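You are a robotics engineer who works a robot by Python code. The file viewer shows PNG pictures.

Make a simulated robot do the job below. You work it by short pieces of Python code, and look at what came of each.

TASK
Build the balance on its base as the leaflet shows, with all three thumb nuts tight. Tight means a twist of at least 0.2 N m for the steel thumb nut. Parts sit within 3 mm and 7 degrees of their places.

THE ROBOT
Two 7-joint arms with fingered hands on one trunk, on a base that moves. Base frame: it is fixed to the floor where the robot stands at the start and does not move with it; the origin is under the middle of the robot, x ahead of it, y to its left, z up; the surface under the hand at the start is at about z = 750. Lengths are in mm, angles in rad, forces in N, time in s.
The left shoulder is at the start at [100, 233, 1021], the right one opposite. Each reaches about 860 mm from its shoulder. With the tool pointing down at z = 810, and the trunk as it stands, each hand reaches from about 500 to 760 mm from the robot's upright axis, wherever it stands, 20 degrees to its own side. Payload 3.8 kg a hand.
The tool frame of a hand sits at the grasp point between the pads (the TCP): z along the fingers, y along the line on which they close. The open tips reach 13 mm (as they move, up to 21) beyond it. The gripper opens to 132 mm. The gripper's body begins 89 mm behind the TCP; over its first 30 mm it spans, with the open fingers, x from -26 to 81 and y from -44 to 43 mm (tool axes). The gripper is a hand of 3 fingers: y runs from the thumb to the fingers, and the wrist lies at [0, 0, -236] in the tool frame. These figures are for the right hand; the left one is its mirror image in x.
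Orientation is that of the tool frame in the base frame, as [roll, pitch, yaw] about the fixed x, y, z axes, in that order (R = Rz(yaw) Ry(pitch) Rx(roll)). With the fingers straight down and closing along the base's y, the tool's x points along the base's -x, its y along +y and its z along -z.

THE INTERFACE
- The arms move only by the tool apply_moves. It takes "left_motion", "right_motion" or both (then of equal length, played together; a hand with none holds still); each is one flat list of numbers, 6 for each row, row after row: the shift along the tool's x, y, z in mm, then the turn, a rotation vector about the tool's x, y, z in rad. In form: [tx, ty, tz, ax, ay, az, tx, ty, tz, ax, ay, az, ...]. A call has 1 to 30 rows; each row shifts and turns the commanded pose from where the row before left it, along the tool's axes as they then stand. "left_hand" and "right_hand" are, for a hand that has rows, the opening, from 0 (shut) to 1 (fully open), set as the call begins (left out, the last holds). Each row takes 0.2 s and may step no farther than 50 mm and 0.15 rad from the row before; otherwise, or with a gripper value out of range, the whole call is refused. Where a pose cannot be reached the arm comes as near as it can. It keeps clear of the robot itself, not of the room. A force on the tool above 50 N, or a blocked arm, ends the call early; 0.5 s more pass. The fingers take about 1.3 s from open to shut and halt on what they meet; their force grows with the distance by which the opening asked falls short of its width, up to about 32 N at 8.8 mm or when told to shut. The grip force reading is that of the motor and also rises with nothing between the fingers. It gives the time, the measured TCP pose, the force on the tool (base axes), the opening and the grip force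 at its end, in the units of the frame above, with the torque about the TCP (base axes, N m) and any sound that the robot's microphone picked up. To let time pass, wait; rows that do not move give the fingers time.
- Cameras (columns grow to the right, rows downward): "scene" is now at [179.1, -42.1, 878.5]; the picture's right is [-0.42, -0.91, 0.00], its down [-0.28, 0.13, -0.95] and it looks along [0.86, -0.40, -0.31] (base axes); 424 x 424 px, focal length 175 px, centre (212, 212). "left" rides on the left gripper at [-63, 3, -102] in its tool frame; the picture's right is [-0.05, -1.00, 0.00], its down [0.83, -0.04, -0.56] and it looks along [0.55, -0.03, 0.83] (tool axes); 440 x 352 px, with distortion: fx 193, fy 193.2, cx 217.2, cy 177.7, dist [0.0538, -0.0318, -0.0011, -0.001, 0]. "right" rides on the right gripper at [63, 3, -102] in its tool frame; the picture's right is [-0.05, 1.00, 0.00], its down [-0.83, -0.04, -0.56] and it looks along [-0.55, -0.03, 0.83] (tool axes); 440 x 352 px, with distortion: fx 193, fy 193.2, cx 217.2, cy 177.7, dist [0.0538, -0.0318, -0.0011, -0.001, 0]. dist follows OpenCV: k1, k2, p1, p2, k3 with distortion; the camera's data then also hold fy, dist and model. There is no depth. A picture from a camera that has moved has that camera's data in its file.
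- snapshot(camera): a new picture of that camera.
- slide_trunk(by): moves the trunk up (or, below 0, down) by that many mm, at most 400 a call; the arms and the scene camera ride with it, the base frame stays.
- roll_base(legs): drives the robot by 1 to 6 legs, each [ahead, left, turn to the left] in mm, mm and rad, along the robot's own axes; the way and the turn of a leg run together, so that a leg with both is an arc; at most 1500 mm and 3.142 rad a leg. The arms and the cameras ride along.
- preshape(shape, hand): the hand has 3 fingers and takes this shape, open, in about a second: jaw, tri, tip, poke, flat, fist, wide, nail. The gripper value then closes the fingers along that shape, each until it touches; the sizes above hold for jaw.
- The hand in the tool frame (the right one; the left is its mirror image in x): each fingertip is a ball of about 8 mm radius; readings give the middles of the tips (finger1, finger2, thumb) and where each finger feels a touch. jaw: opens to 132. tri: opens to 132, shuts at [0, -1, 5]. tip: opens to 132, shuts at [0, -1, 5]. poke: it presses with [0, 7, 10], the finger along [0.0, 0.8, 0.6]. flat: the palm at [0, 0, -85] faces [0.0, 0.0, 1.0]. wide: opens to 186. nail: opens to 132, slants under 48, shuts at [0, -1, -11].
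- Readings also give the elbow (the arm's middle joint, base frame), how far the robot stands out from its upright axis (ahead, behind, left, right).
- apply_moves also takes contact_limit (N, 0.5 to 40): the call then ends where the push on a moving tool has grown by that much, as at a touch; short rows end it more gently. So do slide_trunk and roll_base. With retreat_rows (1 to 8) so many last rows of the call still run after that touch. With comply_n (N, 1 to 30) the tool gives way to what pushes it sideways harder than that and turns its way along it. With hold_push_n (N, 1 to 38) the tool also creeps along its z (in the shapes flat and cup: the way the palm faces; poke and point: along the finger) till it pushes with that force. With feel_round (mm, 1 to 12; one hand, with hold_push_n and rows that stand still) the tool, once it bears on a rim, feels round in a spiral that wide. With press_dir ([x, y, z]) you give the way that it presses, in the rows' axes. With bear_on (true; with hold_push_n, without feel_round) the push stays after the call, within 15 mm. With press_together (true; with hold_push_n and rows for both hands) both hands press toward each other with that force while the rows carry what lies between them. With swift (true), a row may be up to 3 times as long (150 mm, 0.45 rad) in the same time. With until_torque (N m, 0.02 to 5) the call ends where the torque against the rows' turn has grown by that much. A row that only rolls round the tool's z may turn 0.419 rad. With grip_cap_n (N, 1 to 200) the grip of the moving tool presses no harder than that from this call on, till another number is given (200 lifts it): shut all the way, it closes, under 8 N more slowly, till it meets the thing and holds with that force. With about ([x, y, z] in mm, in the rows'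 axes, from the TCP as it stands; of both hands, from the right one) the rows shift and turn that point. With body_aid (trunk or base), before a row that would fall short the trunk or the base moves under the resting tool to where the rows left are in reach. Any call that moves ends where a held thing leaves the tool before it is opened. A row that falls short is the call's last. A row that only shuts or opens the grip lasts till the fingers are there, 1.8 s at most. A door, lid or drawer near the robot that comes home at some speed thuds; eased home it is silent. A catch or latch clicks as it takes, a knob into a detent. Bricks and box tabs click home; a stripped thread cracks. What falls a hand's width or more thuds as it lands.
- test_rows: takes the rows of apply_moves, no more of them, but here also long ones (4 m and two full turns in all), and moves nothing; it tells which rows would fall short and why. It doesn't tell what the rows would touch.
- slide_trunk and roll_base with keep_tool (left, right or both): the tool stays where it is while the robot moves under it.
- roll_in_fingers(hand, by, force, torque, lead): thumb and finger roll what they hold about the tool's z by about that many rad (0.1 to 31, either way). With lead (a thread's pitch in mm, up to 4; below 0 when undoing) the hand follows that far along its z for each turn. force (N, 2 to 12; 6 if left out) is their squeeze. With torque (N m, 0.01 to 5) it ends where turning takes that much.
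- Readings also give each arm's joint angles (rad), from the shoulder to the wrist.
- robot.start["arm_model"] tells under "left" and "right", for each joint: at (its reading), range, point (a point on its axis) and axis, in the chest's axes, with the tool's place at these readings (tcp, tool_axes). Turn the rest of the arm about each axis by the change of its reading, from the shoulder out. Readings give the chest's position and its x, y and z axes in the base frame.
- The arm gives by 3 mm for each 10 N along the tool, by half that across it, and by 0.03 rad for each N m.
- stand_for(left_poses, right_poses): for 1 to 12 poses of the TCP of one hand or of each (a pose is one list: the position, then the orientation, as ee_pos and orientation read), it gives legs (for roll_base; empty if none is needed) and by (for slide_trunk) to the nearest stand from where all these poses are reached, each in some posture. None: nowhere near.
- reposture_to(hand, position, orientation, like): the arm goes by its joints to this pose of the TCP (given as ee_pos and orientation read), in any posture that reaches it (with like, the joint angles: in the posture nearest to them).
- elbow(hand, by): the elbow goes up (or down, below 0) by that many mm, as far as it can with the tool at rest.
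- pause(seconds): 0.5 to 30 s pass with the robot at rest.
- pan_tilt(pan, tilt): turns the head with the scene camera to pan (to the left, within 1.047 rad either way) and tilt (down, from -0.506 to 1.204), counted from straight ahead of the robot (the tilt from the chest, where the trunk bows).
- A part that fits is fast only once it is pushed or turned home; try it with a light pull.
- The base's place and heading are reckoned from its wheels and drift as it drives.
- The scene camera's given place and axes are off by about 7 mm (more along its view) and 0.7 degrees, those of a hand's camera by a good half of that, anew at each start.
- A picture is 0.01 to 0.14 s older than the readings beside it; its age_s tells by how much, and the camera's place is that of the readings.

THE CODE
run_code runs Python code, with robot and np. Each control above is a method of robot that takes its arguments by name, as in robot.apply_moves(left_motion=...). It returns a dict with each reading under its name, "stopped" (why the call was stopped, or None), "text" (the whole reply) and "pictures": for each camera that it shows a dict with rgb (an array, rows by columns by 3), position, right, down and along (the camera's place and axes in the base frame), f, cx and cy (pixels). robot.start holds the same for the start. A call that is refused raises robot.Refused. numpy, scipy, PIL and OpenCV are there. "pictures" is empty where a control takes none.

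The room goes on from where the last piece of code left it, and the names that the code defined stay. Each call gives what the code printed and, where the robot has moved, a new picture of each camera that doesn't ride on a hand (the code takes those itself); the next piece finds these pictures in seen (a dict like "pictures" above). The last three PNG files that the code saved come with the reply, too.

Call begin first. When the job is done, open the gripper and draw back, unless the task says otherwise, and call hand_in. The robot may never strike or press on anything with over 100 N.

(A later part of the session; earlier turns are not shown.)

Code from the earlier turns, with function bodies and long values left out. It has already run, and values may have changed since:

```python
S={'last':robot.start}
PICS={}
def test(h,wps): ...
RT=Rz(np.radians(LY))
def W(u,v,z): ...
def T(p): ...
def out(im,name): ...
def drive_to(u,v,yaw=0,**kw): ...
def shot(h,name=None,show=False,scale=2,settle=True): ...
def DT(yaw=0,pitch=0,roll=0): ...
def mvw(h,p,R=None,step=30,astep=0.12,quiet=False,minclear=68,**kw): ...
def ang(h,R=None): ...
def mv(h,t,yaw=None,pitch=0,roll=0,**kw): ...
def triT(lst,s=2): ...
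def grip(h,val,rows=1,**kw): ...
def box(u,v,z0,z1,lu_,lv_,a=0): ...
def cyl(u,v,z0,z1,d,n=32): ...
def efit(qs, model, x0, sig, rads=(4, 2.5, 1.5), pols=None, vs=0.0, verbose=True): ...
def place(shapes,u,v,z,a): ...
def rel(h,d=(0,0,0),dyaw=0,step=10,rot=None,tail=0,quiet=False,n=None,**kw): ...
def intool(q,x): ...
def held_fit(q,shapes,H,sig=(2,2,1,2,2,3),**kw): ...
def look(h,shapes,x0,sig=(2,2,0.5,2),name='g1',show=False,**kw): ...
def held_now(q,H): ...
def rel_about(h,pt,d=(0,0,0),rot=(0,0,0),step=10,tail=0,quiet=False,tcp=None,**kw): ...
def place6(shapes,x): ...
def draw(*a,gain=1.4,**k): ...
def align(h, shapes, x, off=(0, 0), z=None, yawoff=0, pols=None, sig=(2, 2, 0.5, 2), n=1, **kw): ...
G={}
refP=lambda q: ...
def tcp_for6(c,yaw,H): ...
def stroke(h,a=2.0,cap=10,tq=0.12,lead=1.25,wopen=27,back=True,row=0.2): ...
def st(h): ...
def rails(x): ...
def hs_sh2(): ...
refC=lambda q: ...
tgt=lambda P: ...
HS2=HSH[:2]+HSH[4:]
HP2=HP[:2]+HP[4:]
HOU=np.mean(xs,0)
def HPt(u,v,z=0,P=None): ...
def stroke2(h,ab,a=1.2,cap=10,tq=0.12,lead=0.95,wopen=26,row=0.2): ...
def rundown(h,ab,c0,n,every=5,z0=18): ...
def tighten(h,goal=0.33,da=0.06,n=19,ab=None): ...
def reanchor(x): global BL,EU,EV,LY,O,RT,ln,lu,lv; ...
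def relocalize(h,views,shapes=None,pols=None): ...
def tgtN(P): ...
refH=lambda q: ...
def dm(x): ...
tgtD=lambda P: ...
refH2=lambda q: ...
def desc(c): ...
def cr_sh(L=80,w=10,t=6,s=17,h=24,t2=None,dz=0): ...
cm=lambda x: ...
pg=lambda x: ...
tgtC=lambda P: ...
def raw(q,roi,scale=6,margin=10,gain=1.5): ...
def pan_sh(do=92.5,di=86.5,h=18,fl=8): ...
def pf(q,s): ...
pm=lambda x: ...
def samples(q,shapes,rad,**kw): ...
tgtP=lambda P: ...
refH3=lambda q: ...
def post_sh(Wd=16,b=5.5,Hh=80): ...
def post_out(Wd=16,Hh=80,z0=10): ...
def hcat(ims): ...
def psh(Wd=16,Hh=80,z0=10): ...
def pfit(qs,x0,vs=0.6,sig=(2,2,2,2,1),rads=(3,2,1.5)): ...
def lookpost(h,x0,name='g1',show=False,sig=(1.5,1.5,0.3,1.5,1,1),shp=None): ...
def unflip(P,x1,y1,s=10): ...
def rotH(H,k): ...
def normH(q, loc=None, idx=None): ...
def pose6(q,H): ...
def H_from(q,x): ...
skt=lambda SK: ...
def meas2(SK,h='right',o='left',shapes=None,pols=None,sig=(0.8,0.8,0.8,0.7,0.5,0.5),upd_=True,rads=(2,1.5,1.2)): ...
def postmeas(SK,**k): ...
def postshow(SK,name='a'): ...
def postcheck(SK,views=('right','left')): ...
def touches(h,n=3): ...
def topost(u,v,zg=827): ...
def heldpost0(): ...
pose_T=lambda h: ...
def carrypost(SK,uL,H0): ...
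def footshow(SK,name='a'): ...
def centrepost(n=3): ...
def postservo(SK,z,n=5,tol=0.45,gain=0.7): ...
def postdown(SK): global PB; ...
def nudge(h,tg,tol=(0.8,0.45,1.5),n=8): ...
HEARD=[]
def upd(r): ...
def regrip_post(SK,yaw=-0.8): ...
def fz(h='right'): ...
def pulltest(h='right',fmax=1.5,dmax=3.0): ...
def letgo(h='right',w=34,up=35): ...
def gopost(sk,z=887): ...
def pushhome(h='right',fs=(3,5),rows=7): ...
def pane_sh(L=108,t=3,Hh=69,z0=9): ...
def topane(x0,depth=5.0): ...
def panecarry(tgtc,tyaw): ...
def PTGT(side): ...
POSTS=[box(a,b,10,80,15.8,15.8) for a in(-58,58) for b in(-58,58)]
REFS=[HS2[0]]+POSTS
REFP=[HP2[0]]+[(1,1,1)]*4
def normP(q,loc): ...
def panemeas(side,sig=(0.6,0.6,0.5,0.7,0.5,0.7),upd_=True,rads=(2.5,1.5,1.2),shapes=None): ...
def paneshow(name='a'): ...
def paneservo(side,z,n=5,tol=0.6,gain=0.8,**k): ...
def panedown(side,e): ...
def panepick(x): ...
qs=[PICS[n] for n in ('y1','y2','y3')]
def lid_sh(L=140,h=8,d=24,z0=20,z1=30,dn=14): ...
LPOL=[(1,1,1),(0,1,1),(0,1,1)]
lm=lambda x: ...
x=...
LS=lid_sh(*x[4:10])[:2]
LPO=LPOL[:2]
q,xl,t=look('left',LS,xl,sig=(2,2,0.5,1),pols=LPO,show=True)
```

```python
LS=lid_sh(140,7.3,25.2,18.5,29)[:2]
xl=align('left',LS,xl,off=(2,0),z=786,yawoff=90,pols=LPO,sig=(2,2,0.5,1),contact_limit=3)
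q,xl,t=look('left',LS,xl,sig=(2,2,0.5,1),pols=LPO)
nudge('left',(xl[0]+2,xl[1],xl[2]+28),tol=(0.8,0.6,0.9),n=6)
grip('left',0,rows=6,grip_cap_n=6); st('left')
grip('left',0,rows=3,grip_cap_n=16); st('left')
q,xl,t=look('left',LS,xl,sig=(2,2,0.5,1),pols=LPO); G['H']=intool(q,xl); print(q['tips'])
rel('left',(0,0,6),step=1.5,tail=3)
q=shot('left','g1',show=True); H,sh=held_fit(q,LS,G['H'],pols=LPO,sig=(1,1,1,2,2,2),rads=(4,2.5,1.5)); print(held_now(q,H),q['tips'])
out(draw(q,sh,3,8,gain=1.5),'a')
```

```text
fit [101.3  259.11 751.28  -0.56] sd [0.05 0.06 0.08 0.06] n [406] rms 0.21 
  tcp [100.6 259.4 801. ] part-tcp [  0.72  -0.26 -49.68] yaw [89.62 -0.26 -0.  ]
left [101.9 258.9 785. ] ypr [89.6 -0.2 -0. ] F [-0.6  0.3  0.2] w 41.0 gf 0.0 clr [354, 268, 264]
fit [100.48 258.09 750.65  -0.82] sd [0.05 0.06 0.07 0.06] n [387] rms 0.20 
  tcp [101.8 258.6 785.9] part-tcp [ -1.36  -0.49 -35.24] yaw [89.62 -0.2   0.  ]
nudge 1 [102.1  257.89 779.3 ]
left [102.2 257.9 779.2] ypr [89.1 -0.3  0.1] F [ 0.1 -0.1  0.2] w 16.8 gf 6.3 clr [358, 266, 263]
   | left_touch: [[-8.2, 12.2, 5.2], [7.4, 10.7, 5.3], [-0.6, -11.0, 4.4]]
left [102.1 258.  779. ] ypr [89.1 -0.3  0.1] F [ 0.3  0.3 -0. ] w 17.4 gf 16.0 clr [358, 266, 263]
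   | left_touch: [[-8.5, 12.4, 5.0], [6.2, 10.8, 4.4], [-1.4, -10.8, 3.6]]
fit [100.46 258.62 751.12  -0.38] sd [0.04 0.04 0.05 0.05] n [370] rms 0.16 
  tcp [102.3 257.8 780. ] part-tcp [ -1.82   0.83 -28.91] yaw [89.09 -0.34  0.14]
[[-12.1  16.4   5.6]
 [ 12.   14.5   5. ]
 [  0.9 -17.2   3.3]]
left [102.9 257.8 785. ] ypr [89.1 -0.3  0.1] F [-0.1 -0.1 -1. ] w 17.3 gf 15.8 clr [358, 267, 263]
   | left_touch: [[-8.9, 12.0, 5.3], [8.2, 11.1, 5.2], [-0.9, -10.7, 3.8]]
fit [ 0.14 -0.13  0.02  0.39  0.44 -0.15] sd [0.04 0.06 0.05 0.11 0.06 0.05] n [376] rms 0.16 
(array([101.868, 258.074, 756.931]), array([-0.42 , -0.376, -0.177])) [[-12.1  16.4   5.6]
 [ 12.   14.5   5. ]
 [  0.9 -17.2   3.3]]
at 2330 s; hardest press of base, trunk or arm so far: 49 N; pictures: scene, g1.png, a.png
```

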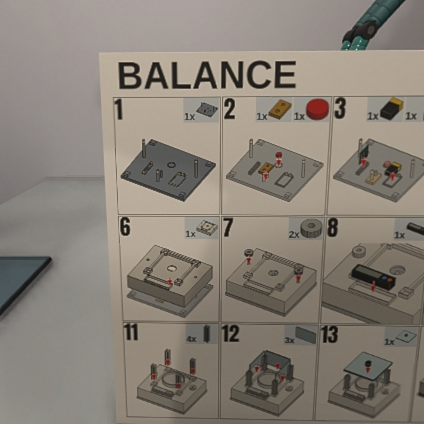

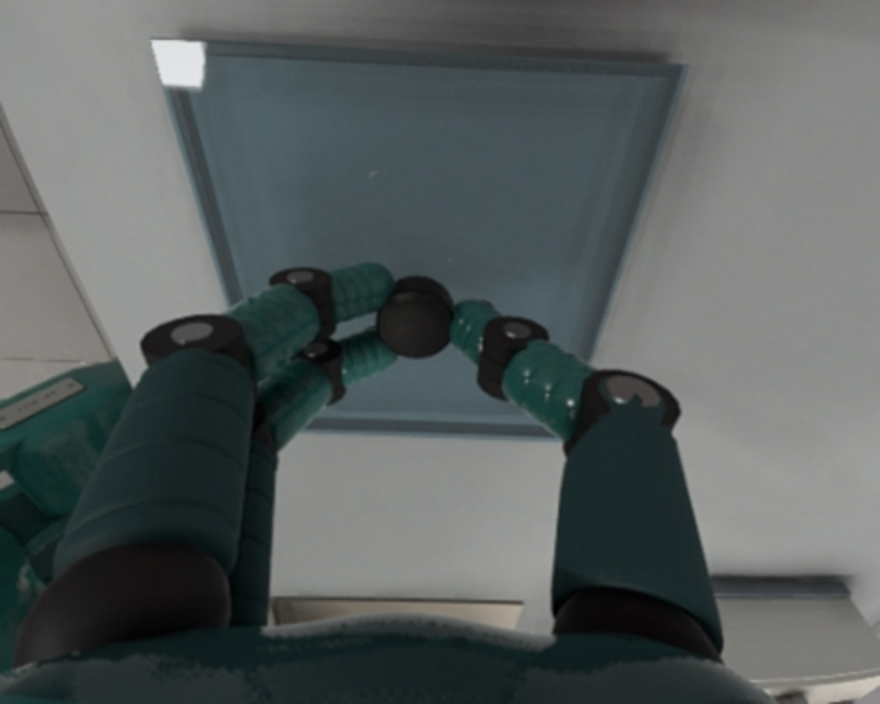

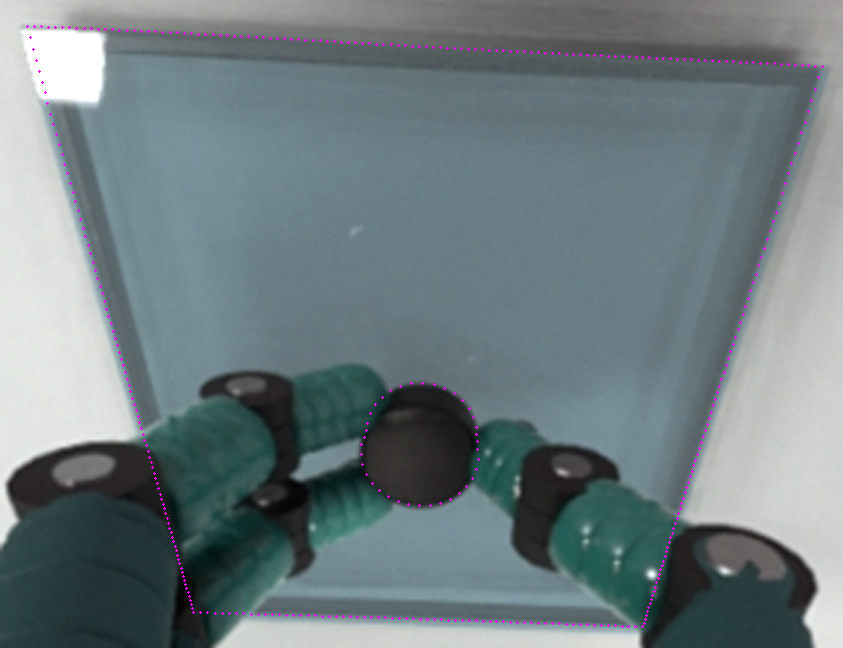

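```python
G['H']=H
mv('left',(140,258,820),step=10,quiet=True,contact_limit=5)
mv('left',(310,230,900),step=16,quiet=True)
mv('left',(325,190,965),step=16,quiet=True)
q=shot('left','g1'); H,sh=held_fit(q,LS,G['H'],pols=LPO,sig=(1,1,1,2,2,2),rads=(4,2.5,1.5)); print(held_now(q,H),H[0]); G['H']=H
p,R=tcp_for6(HPt(0,0,76+30),HOU[3],H); print(T(p),ang('left',R))
mvw('left',p+[0,0,8],R,step=16); mvw('left',p,R,step=5,contact_limit=3)
grip('right',90/132,rows=2)
print(test('right',[(W(340,-300,960),DT(90,20)),(W(335,-235,925),DT(90,42))]).split('\n')[0])
mv('right',(340,-300,960),90,20); mv('right',(335,-235,925),90,42,step=15,contact_limit=3)
q=shot('left','g1',show=True); qo=shot('right','o1',show=True)
```

```text
fit [-0.15  0.09  0.2  -0.67 -0.3  -0.3 ] sd [0.02 0.06 0.05 0.11 0.07 0.02] n [458] rms 0.15 
(array([323.091, 190.724, 937.166]), array([-0.07 ,  0.257,  0.156])) [-0.973  1.726 29.137]
[330.761 -68.307 952.92 ] [88.245 -0.211 -0.141]
left [330.  -68.6 961.5] ypr [88.5 -0.2  0.2] F [-0.1  0.6 -1.3] w 16.4 gf 15.8 clr [248, 217, 189]
   | left_touch: [[-8.2, 12.4, 4.7], [7.3, 11.2, 5.1], [-0.8, -10.9, 4.0]]
left [330.8 -67.5 953.6] ypr [88.2 -0.1 -0.3] F [-0.8  0.5 -1.5] w 16.4 gf 16.0 clr [247, 213, 187]
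   | left_touch: [[-8.2, 12.5, 4.8], [8.3, 11.5, 4.8], [-1.5, -11.5, 4.7]]
every row is in reach
right [ 340.9 -300.2  957.8] ypr [90.1 19.9 -0.1] F [-0.  -0.2 -0.9] w 89.5 gf 0.0 clr [174, 155, 196]
right [ 332.7 -234.5  926.9] ypr [89.9 41.9  0.2] F [0.4 0.2 0.9] w 89.5 gf 0.0 clr [152, 103, 187]
at 2352 s; hardest press of base, trunk or arm so far: 49 N; pictures: scene, g1.png, o1.png
```

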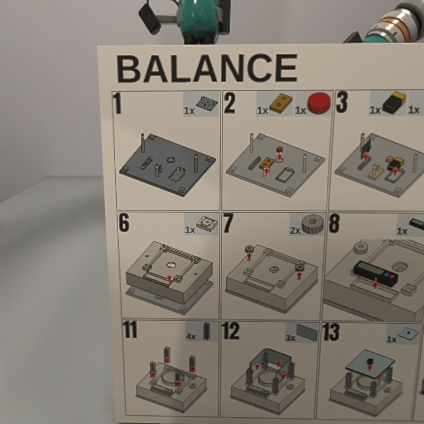

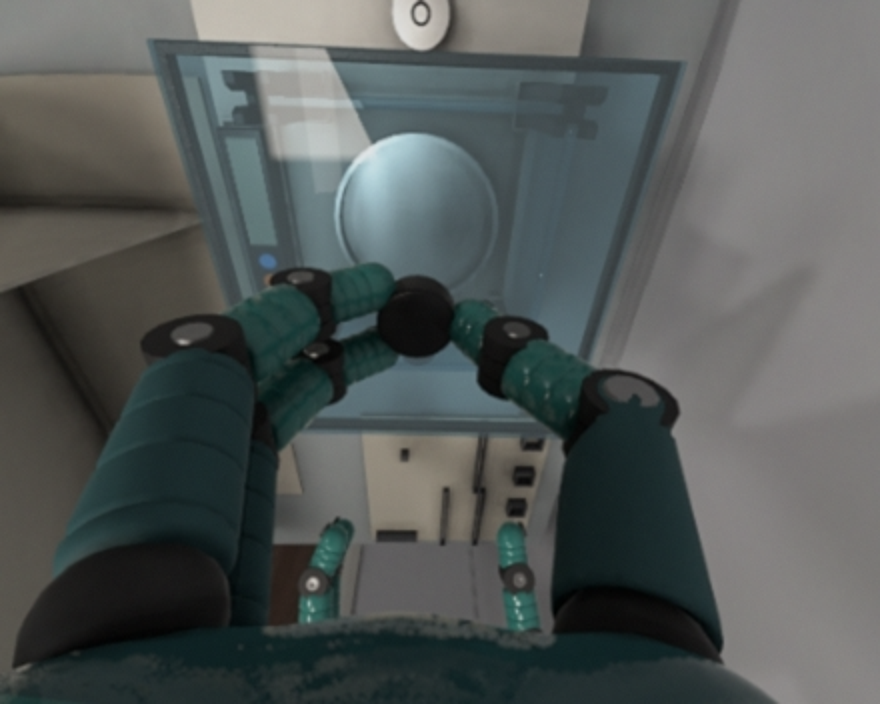

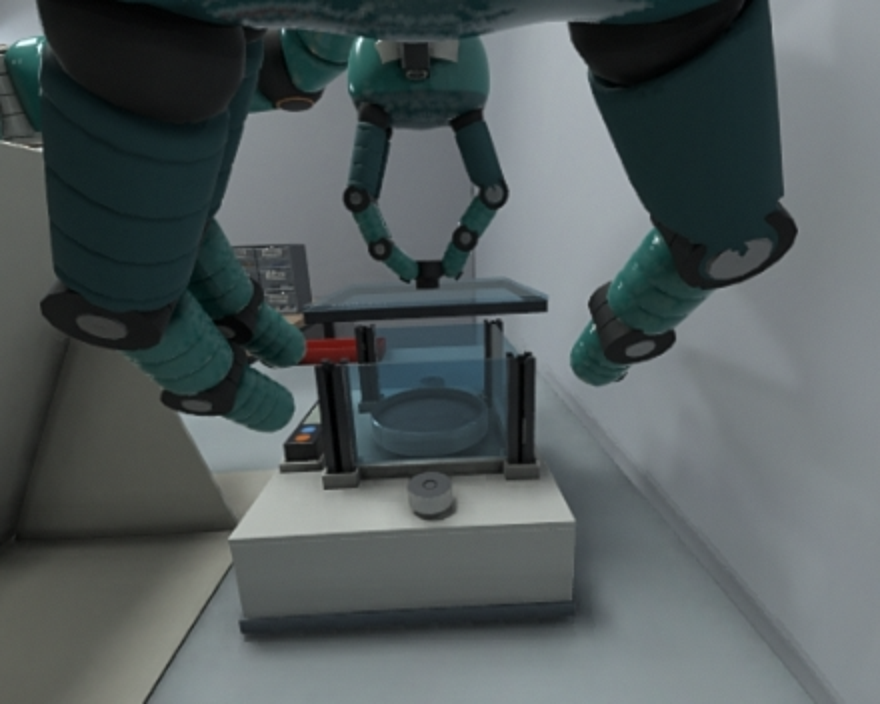

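```python
NUTS=[cyl(0,90,0,13.5,27)]
def normL(q):
    sh=[box(-15,0,-0.01,0,185.8,216)]+[POSTS[1],POSTS[3]]
    P=efit([q],lambda x:place(sh,*x),HOU,[2,2,0.7,0.3],rads=(4,2.5,1.3),pols=[HP2[0],(1,1,1),(1,1,1)],verbose=False)
    q2=dict(q); a=HPt(0,0,80)-HPt(0,0,80,P); q2['position']=q['position']+RT@a; q2['shift']=a; q2['P']=P; return q2
def normR(q):
    P=efit([q],lambda x:place(REFS,*x),HOU,[2,1,1.5,0.2],rads=(4,2.5,1.3),pols=REFP,verbose=False)
    q2=dict(q); a=HPt(0,-58,80)-HPt(0,-58,80,P); q2['position']=q['position']+RT@a; q2['shift']=a; q2['P']=P; return q2
def lidmeas(sig=(0.6,0.6,0.6,0.5,0.5,0.5),upd_=False,rads=(2.5,1.5,1.2),z0=75):
    q=shot('left','g1'); qo=shot('right','o1',settle=False); qn=normL(q); qon=normR(qo)
    x0=pose6(q,G['H']); x0[:3]+=qn['shift']
    x=efit([qn,qon],lambda x:place6(LS,x),x0,sig,rads=rads,pols=LPO,verbose=False)
    xo=efit([qon],lambda x:place6(LS,x),x,[2,0.1,2,0.1,0.1,1],rads=rads,pols=LPO,verbose=False)
    xs=x.copy(); xs[:3]-=qn['shift']
    if upd_: G['H']=H_from(q,xs)
    G.update(q=q,qn=qn,qln=qon,x=x,xs=xs); e=x[:3]-HPt(0,0,z0); ea=x[3]-(HOU[3]+qn['P'][3])/2
    print('  lid err',e.round(2),'yaw %.2f'%ea,'tilt',x[4:].round(1),'side view alone',(xo[:3]-HPt(0,0,z0)).round(1),xo[5].round(1),'shifts',qn['shift'].round(1),qon['shift'].round(1),'F',(RT.T@np.array(S['last']['left_mean force'])).round(1)); return e,ea,x
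def lidshow():
    sh=place6(LS,G['x']); ps=place(POSTS,*HOU)
    out(draw(G['qn'],sh+ps+place([HS2[0]],*HOU),4,24,gain=1.5,roi=sh[0]),'a'); out(draw(G['qln'],sh+ps,8,24,gain=1.5,roi=sh[0]),'b')
e,ea,x=lidmeas(sig=(1,1,1,1,1,1),rads=(4,2.5,1.3)); lidshow()
```

```text
lid err [ 0.42  0.75 32.6 ] yaw -0.24 tilt [ 0.1 -0.2] side view alone [ 2.7  0.8 32.7] -0.4 shifts [0.5 0.1 0.1] [0.6 0.1 1.9] F [ 0.1 -0.1 -1.3]
at 2353 s; hardest press of base, trunk or arm so far: 49 N; pictures: scene, a.png, b.png
```

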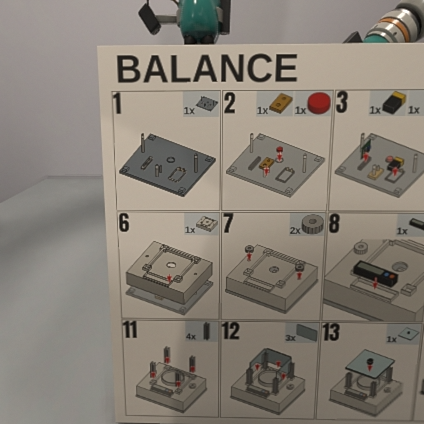

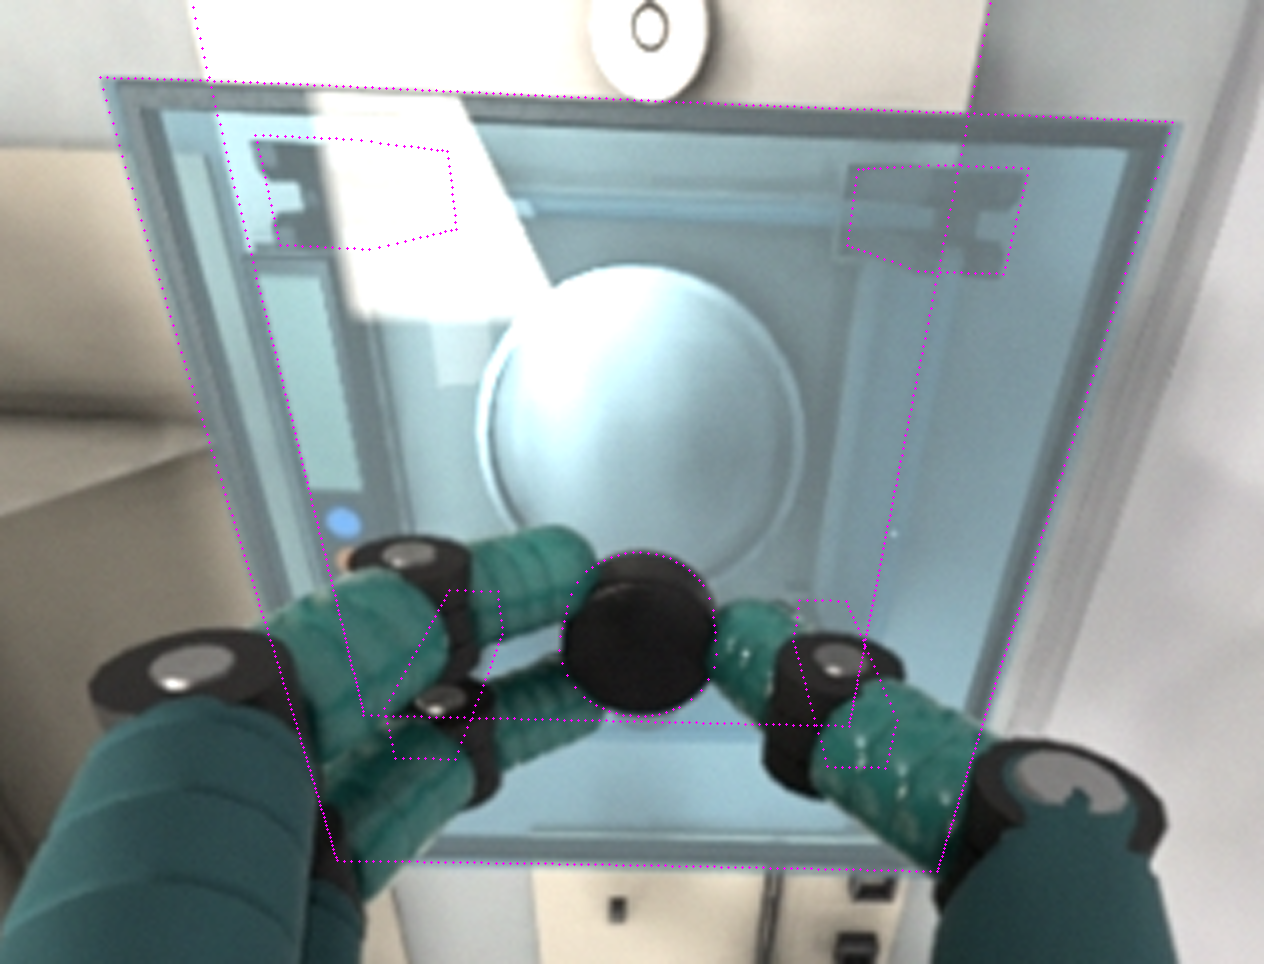

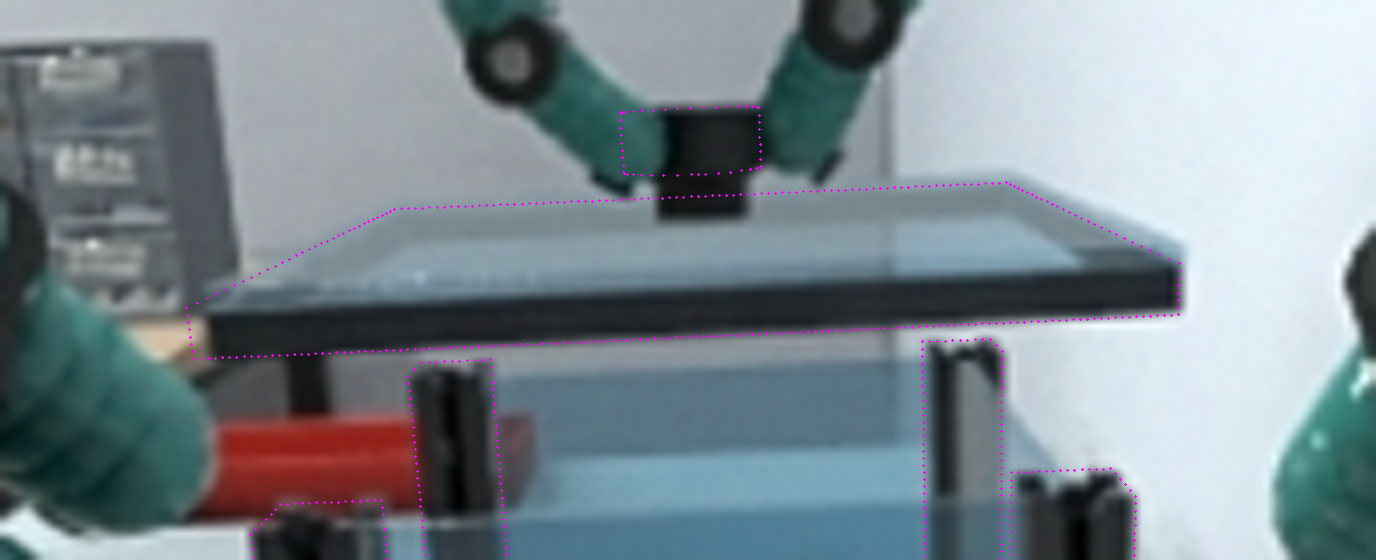

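```python
LS=lid_sh(138.6,9.8,25,20.5,30.5)[:2]
e,ea,x=lidmeas(sig=(1,1,1,0.5,0.7,0.7),rads=(3,2,1.3),upd_=True,z0=73); print(G['H'][0])
for i in range(4):
    rel_about('left',G['xs'][:3],(-e[0]*0.8-(0.4 if i==0 else 0),-e[1]*0.8,10.5-e[2]),(0,0,-ea*0.8 if abs(ea)>0.25 else 0),step=4,quiet=True,tcp=G['q']['tcp'],contact_limit=2.5)
    e,ea,x=lidmeas(z0=73)
    if np.hypot(*e[:2])<0.45 and abs(ea)<0.3: break
lidshow()
```

```text
lid err [ 0.42  1.28 33.95] yaw -0.24 tilt [-0.4 -0.2] side view alone [ 2.   1.3 33.9] -0.4 shifts [0.5 0.1 0.1] [0.6 0.1 1.9] F [-0.3 -0.1 -1. ]
[-1.496  2.245 28.918]
  lid err [ 1.51  0.09 10.59] yaw 0.03 tilt [-0.4 -0.4] side view alone [ 2.5  0.1 10.4] -0.6 shifts [ 0.9 -0.7  0.5] [0.6 0.2 1.8] F [-0.4 -0.2 -0.8]
  lid err [-0.53  0.29 10.11] yaw 0.04 tilt [-0.4 -0.3] side view alone [0.6 0.3 9.9] -0.5 shifts [0.4 0.4 0.5] [0.6 0.2 1.8] F [-0.3 -0.2 -0.9]
  lid err [ 0.58 -1.03 10.83] yaw 0.07 tilt [-0.4 -0.2] side view alone [ 1.7 -1.  10.6] -0.6 shifts [ 1.2 -0.3  0.5] [0.6 0.2 1.8] F [-0.1  0.1 -1. ]
  lid err [-0.45  0.31 10.38] yaw 0.03 tilt [-0.4 -0.2] side view alone [ 0.8  0.3 10.1] -0.6 shifts [ 1.5 -0.2  1.2] [0.6 0.2 1.8] F [ 0.   0.2 -1.3]
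at 2358 s; hardest press of base, trunk or arm so far: 49 N; pictures: scene, a.png, b.png
```

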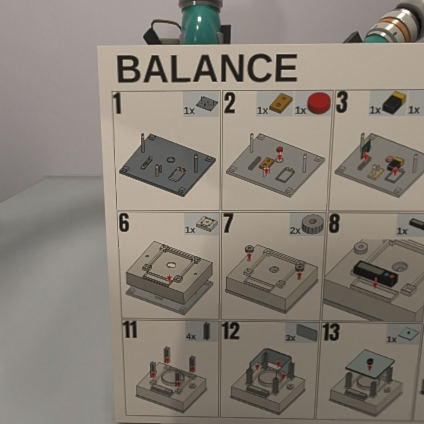

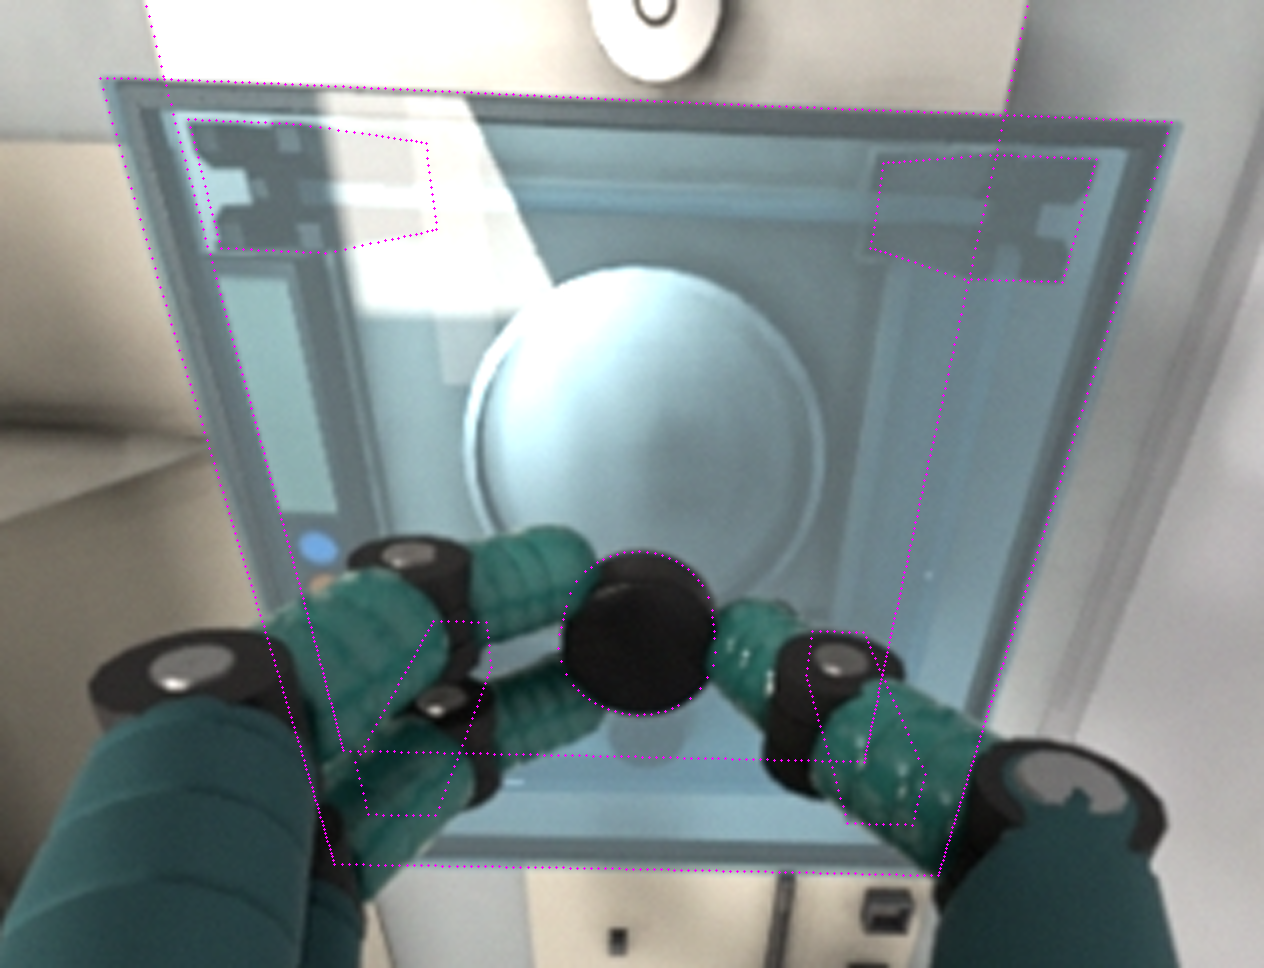

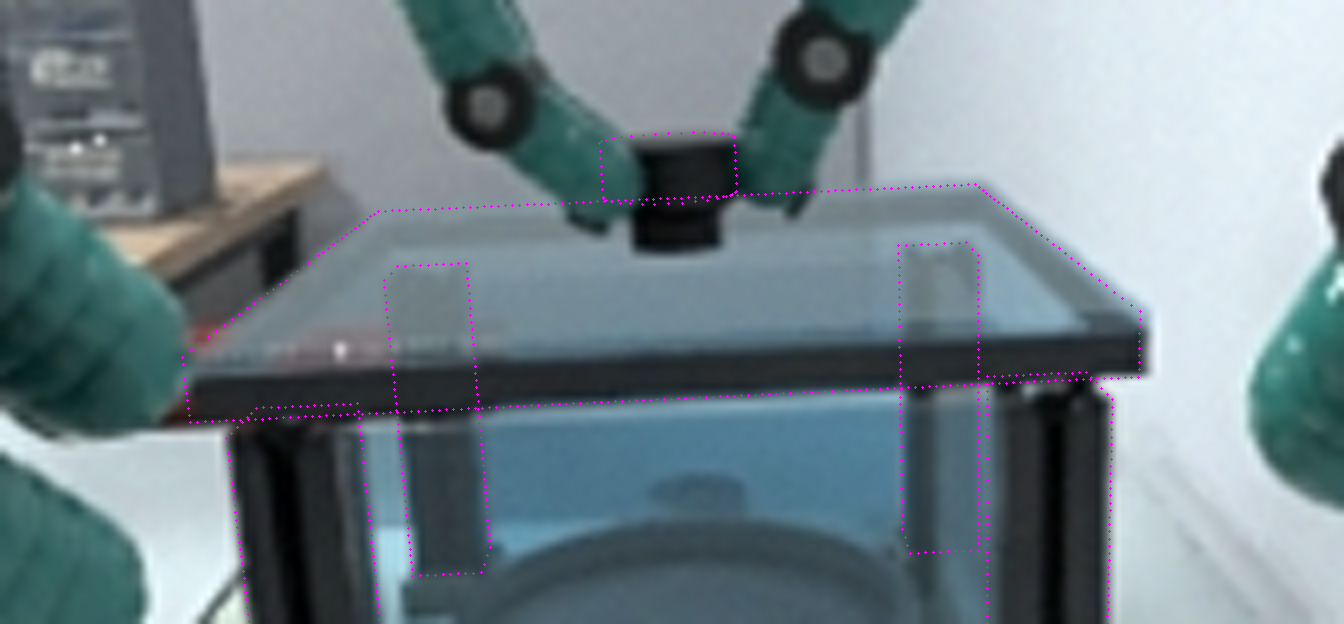

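```python
r=rel('left',(0.1,-0.2,-13),step=0.8,contact_limit=2.5)
e,ea,x=lidmeas(z0=73); lidshow()
```

```text
STOPPED stopped in row 16 (left hand): the force on the tool changed by as much as was asked; the commanded pose now lies on the row's line, as far along as the tool got
left [329.  -67.9 918.5] ypr [88.1 -0.2 -0.3] F [ 1.4 -0.4 -0.4] w 16.6 gf 15.9 clr [238, 192, 182]
   | left_touch: [[-7.9, 12.1, 4.8], [7.6, 11.1, 5.3], [-1.2, -10.8, 4.5]]
  lid err [-3.49  0.68 -1.48] yaw 0.12 tilt [-1.3  0.3] side view alone [ 0.1  0.7 -1.4] 0.1 shifts [-1.4 -0.7 -1.6] [0.6 0.3 1.7] F [0.2 0.1 0.6]
at 2363 s; hardest press of base, trunk or arm so far: 49 N; pictures: scene, a.png, b.png
```

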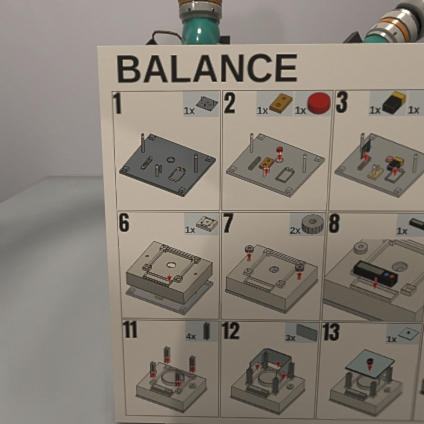

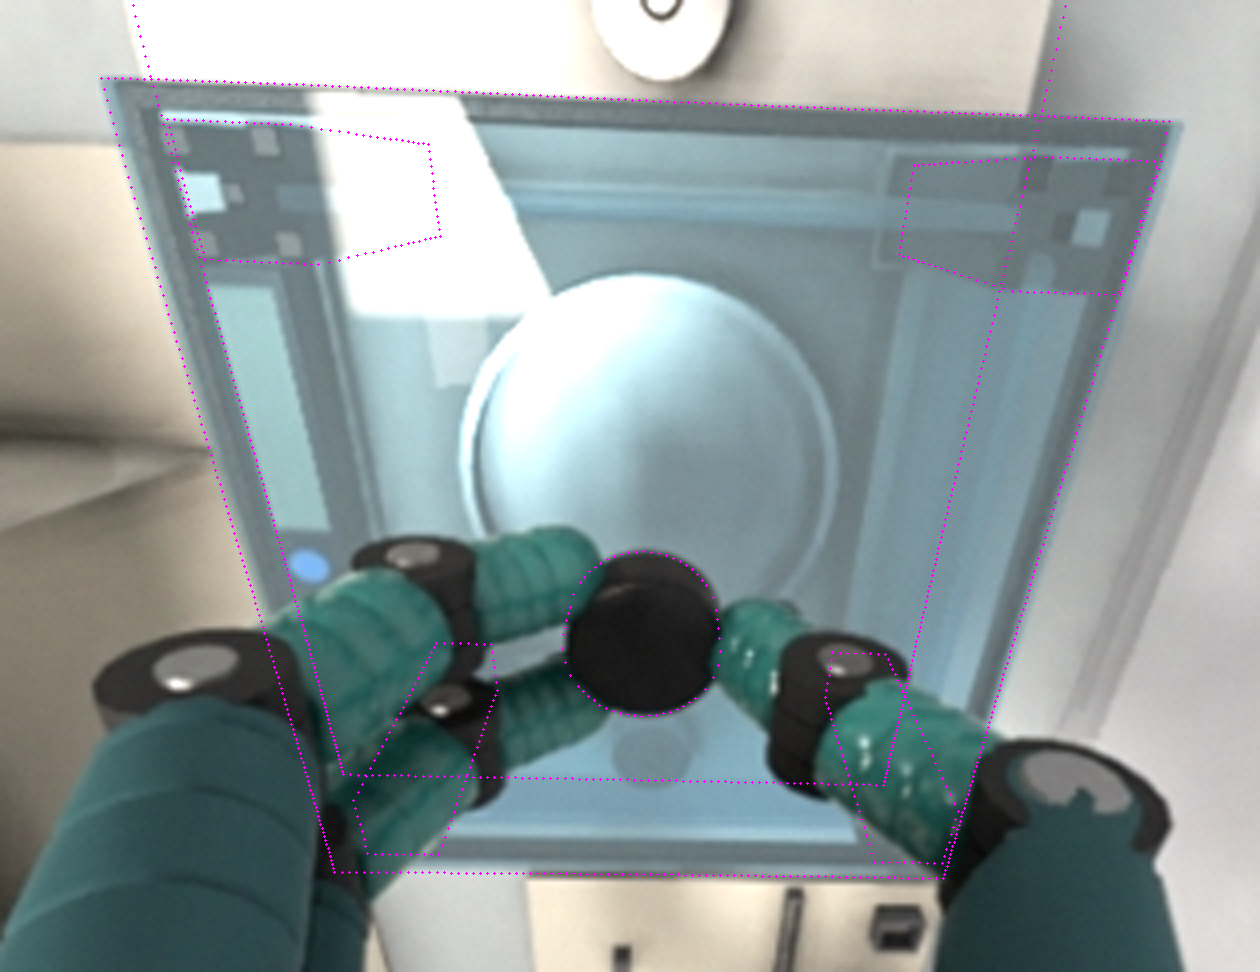

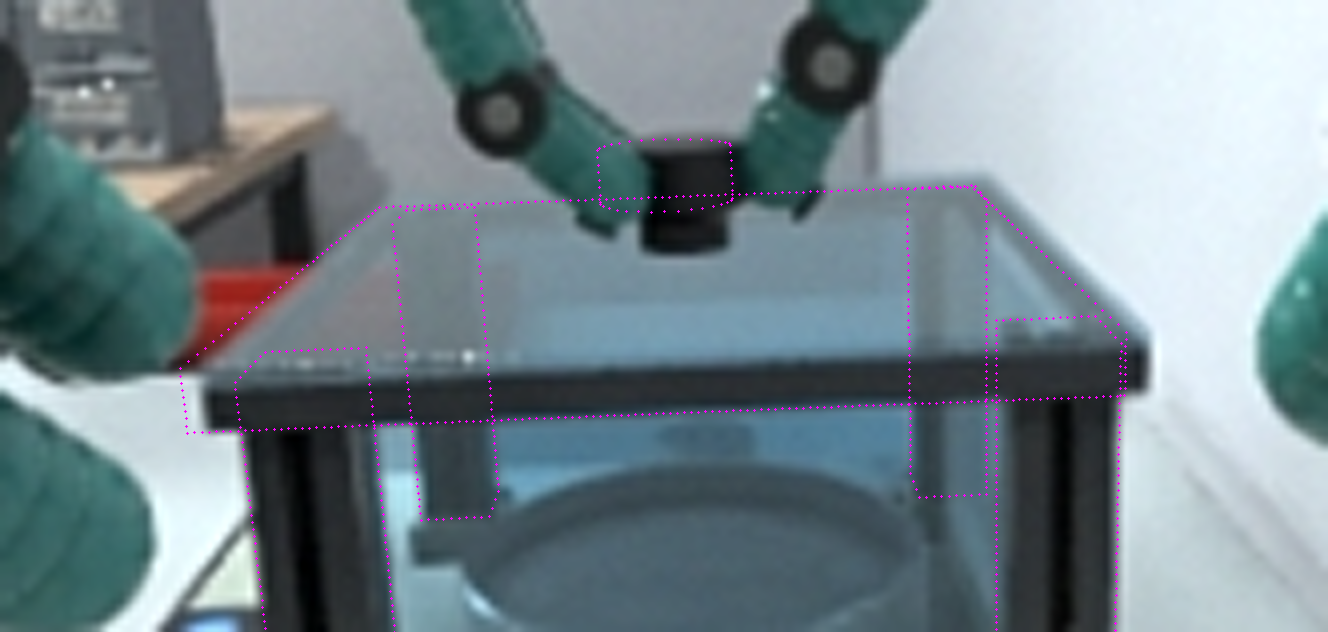

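```python
print(pushhome('left',fs=(4,)))
grip('left',42/132,rows=4); st('left')
rel('left',(0,0,40),step=6,contact_limit=2.5)
grip('left',125/132,rows=3)
q=shot('left','f1',show=True); qo=shot('right','f2',show=True)
mv('left',(335,-67,1000),0,quiet=True); q3=shot('left','f3',show=True)
```

```text
left [329.  -67.9 918.3] ypr [88.1 -0.2 -0.3] F [0.1 0.4 2.4] w 16.7 gf 16.2 clr [238, 192, 182]
   | left_touch: [[-7.3, 11.7, 4.5], [8.1, 10.7, 4.3], [-0.6, -10.8, 3.5]]
[0.09 0.31 2.36]
False
left [328.6 -68.6 916.2] ypr [88.1 -0.2 -0.3] F [0.  0.  1.1] w 41.9 gf 0.1 clr [238, 191, 183]
left [330.2 -67.6 957.2] ypr [88.1 -0.2 -0.4] F [-0.2 -0.7  0. ] w 41.9 gf 0.1 clr [248, 214, 186]
at 2376 s; hardest press of base, trunk or arm so far: 49 N; pictures: scene, f1.png, f2.png, f3.png
```

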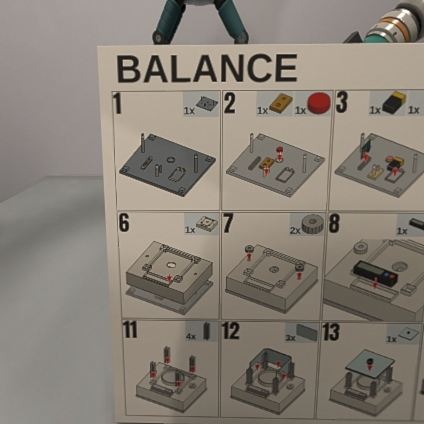

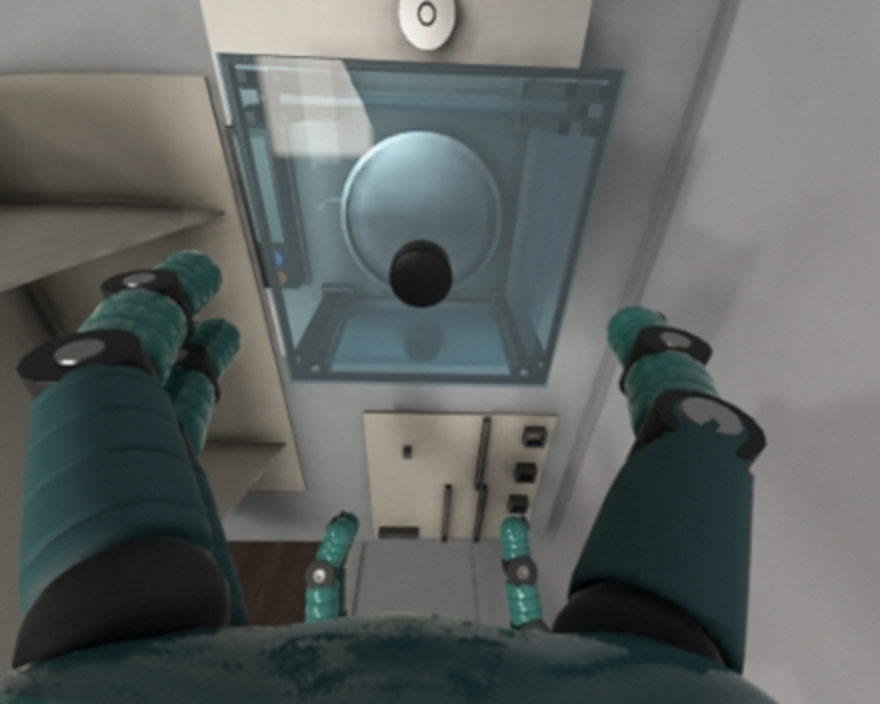

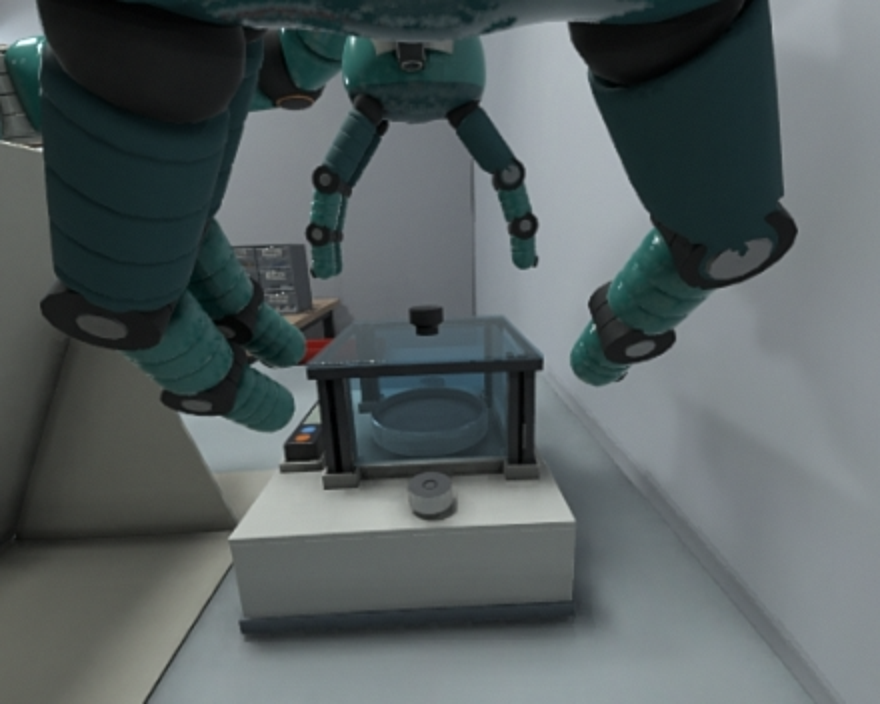

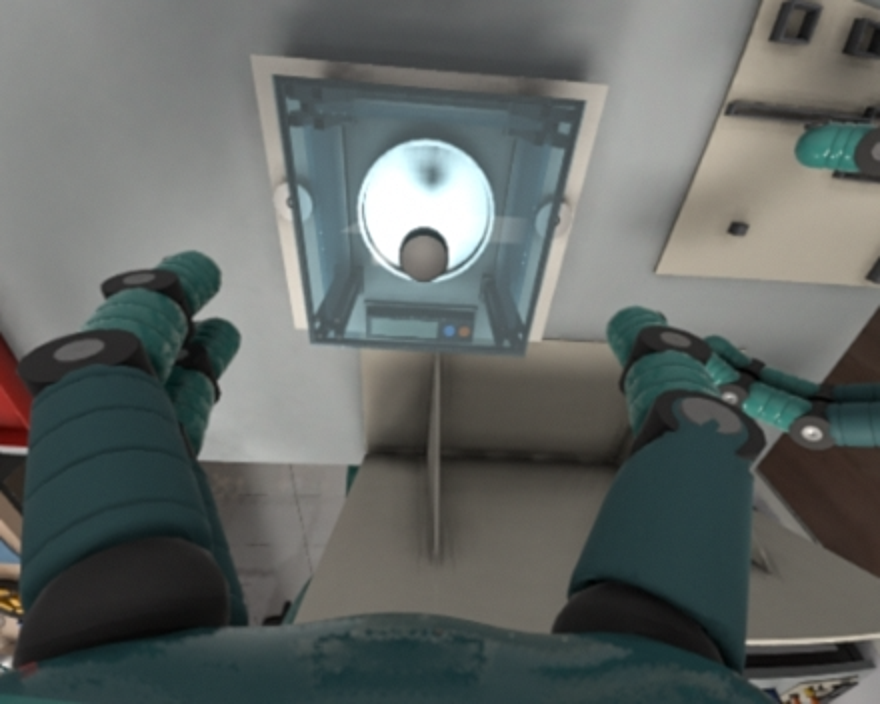

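```python
qs_=[]
for n in ('f1','f2','f3'):
    q=PICS[n]
    sh=[HS2[0],box(-15,0,-60,0,185.8,216)] if False else [HS2[0]]
    P=efit([q],lambda x:place(REFS if n=='f2' else sh,*x),HOU,[2,2,0.7,0.3],rads=(3,2,1.3),pols=REFP if n=='f2' else [HP2[0]],verbose=False)
    q2=dict(q); q2['position']=q['position']+RT@(HOU[:3]-P[:3]); qs_.append(q2); print((P-HOU).round(1))
x=efit(qs_,lambda x:place6(LS,x),[*HPt(0,0,72.5),HOU[3],0,0],[2,2,2,1,1,1],rads=(3,2,1.2),pols=LPO,vs=0.4)
print('lid rel. housing',(x[:3]-HPt(0,0,0)).round(1),'yaw %.1f'%(x[3]-HOU[3]),'tilt',x[4:].round(1))
out(hcat([draw(q,place6(LS,x),3,16,gain=1.3) for q in qs_[1:]]),'a')
mv('left',(330,120,1010),45,quiet=True); mv('left',(300,270,1000),90,quiet=True)
mv('right',(340,-330,985),90,15,quiet=True); mv('right',(320,-380,1030),30,0,quiet=True)
grip('left',1.0,rows=3,grip_cap_n=200); grip('right',1.0,rows=3,grip_cap_n=200); st('left'); st('right')
q=shot('right','f4',show=True); q=shot('left','f5',show=True)
print(HEARD); print([l for l in S['last']['text'].split('\n') if 'hardest' in l or 'stops so far' in l])
```

```text
[-0.9 -0.4 -0.7 -0.2]
[-0.4 -0.4 -1.6 -0.2]
[-1.   0.2 -0.3  0.1]
fit [328.86 -66.82 890.28  -0.74  -0.14   0.12] sd [0.2  0.22 0.21 0.03 0.08 0.08] n [481, 138, 373] rms 0.16 [-0.   0.2 -0.4 -0.2  0.1  0.2  0.2 -0.3  0.2]
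lid rel. housing [-0.3  0.6 72.5] yaw 0.0 tilt [-0.1  0.1]
left [299.8 269.2 999.9] ypr [89.9  0.2 -0.1] F [-0. -0.  0.] w 131.7 gf 0.1 clr [357, 385, 323]
right [ 318.6 -377.8 1028.5] ypr [30.   0.1 -0. ] F [0.1 0.1 0.1] w 131.5 gf 0.0 clr [215, 212, 203]
[(1956.4, 'heard: snap'), (1978.7, 'heard: snap'), (1999.4, 'heard: snap'), (2068.2, 'heard: snap')]
['hardest press of base, trunk or arm so far: 49 N', 'stops so far: 1']
at 2387 s; hardest press of base, trunk or arm so far: 49 N; pictures: scene, a.png, f4.png, f5.png
```

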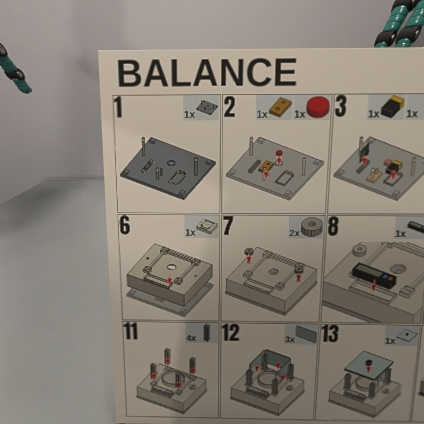

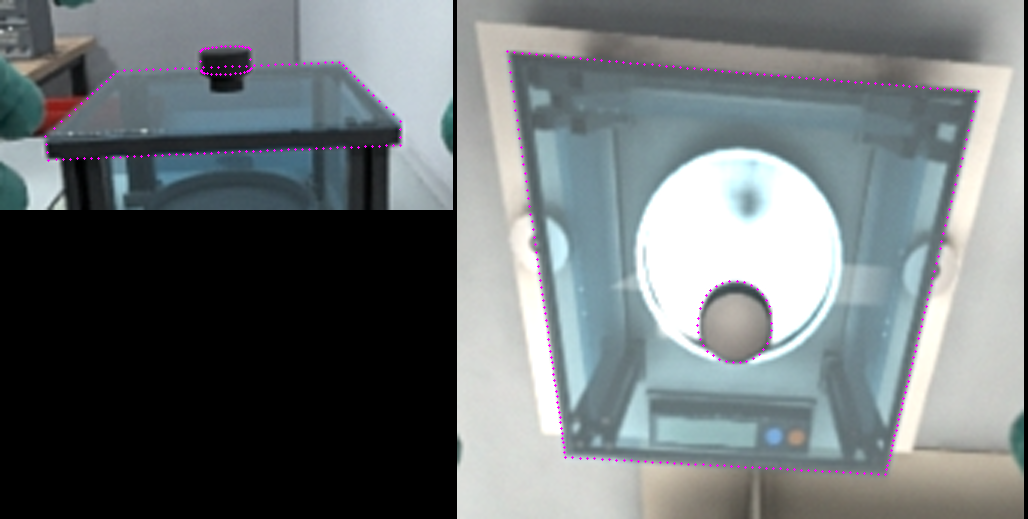

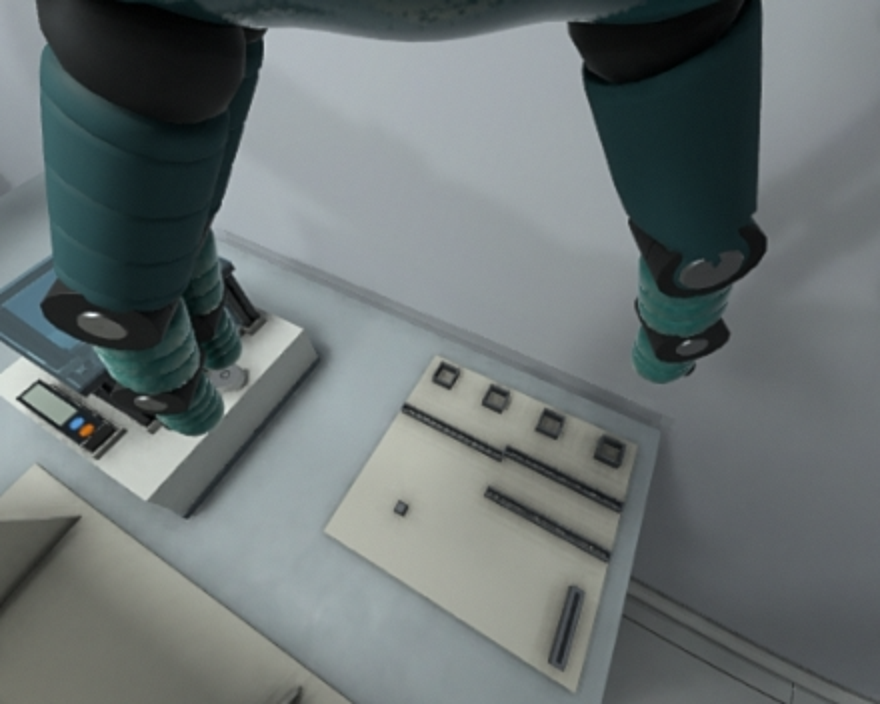

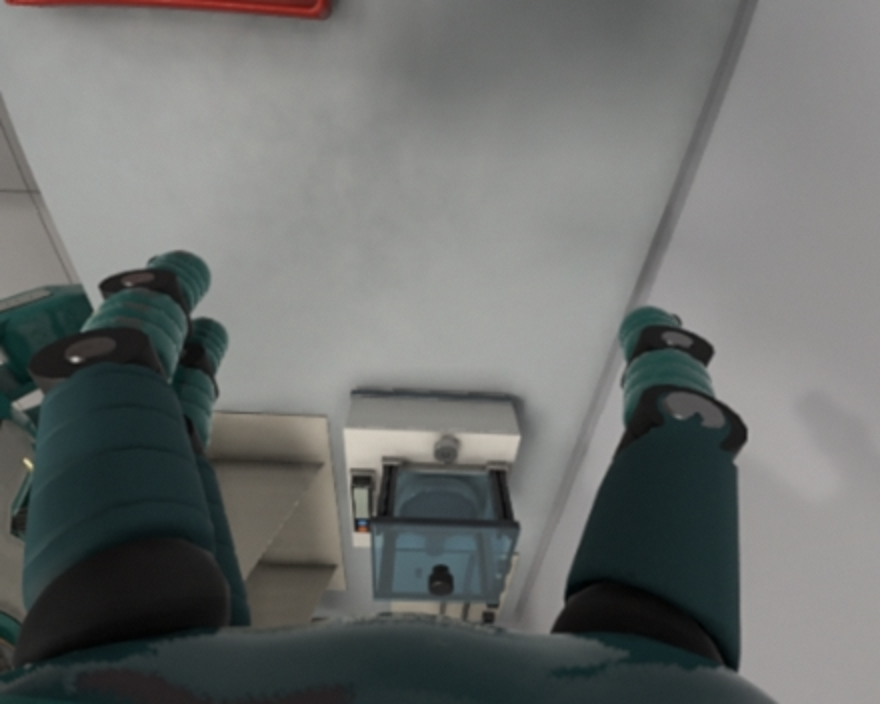

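Request:
hand_in()

```text
Handed in.
```

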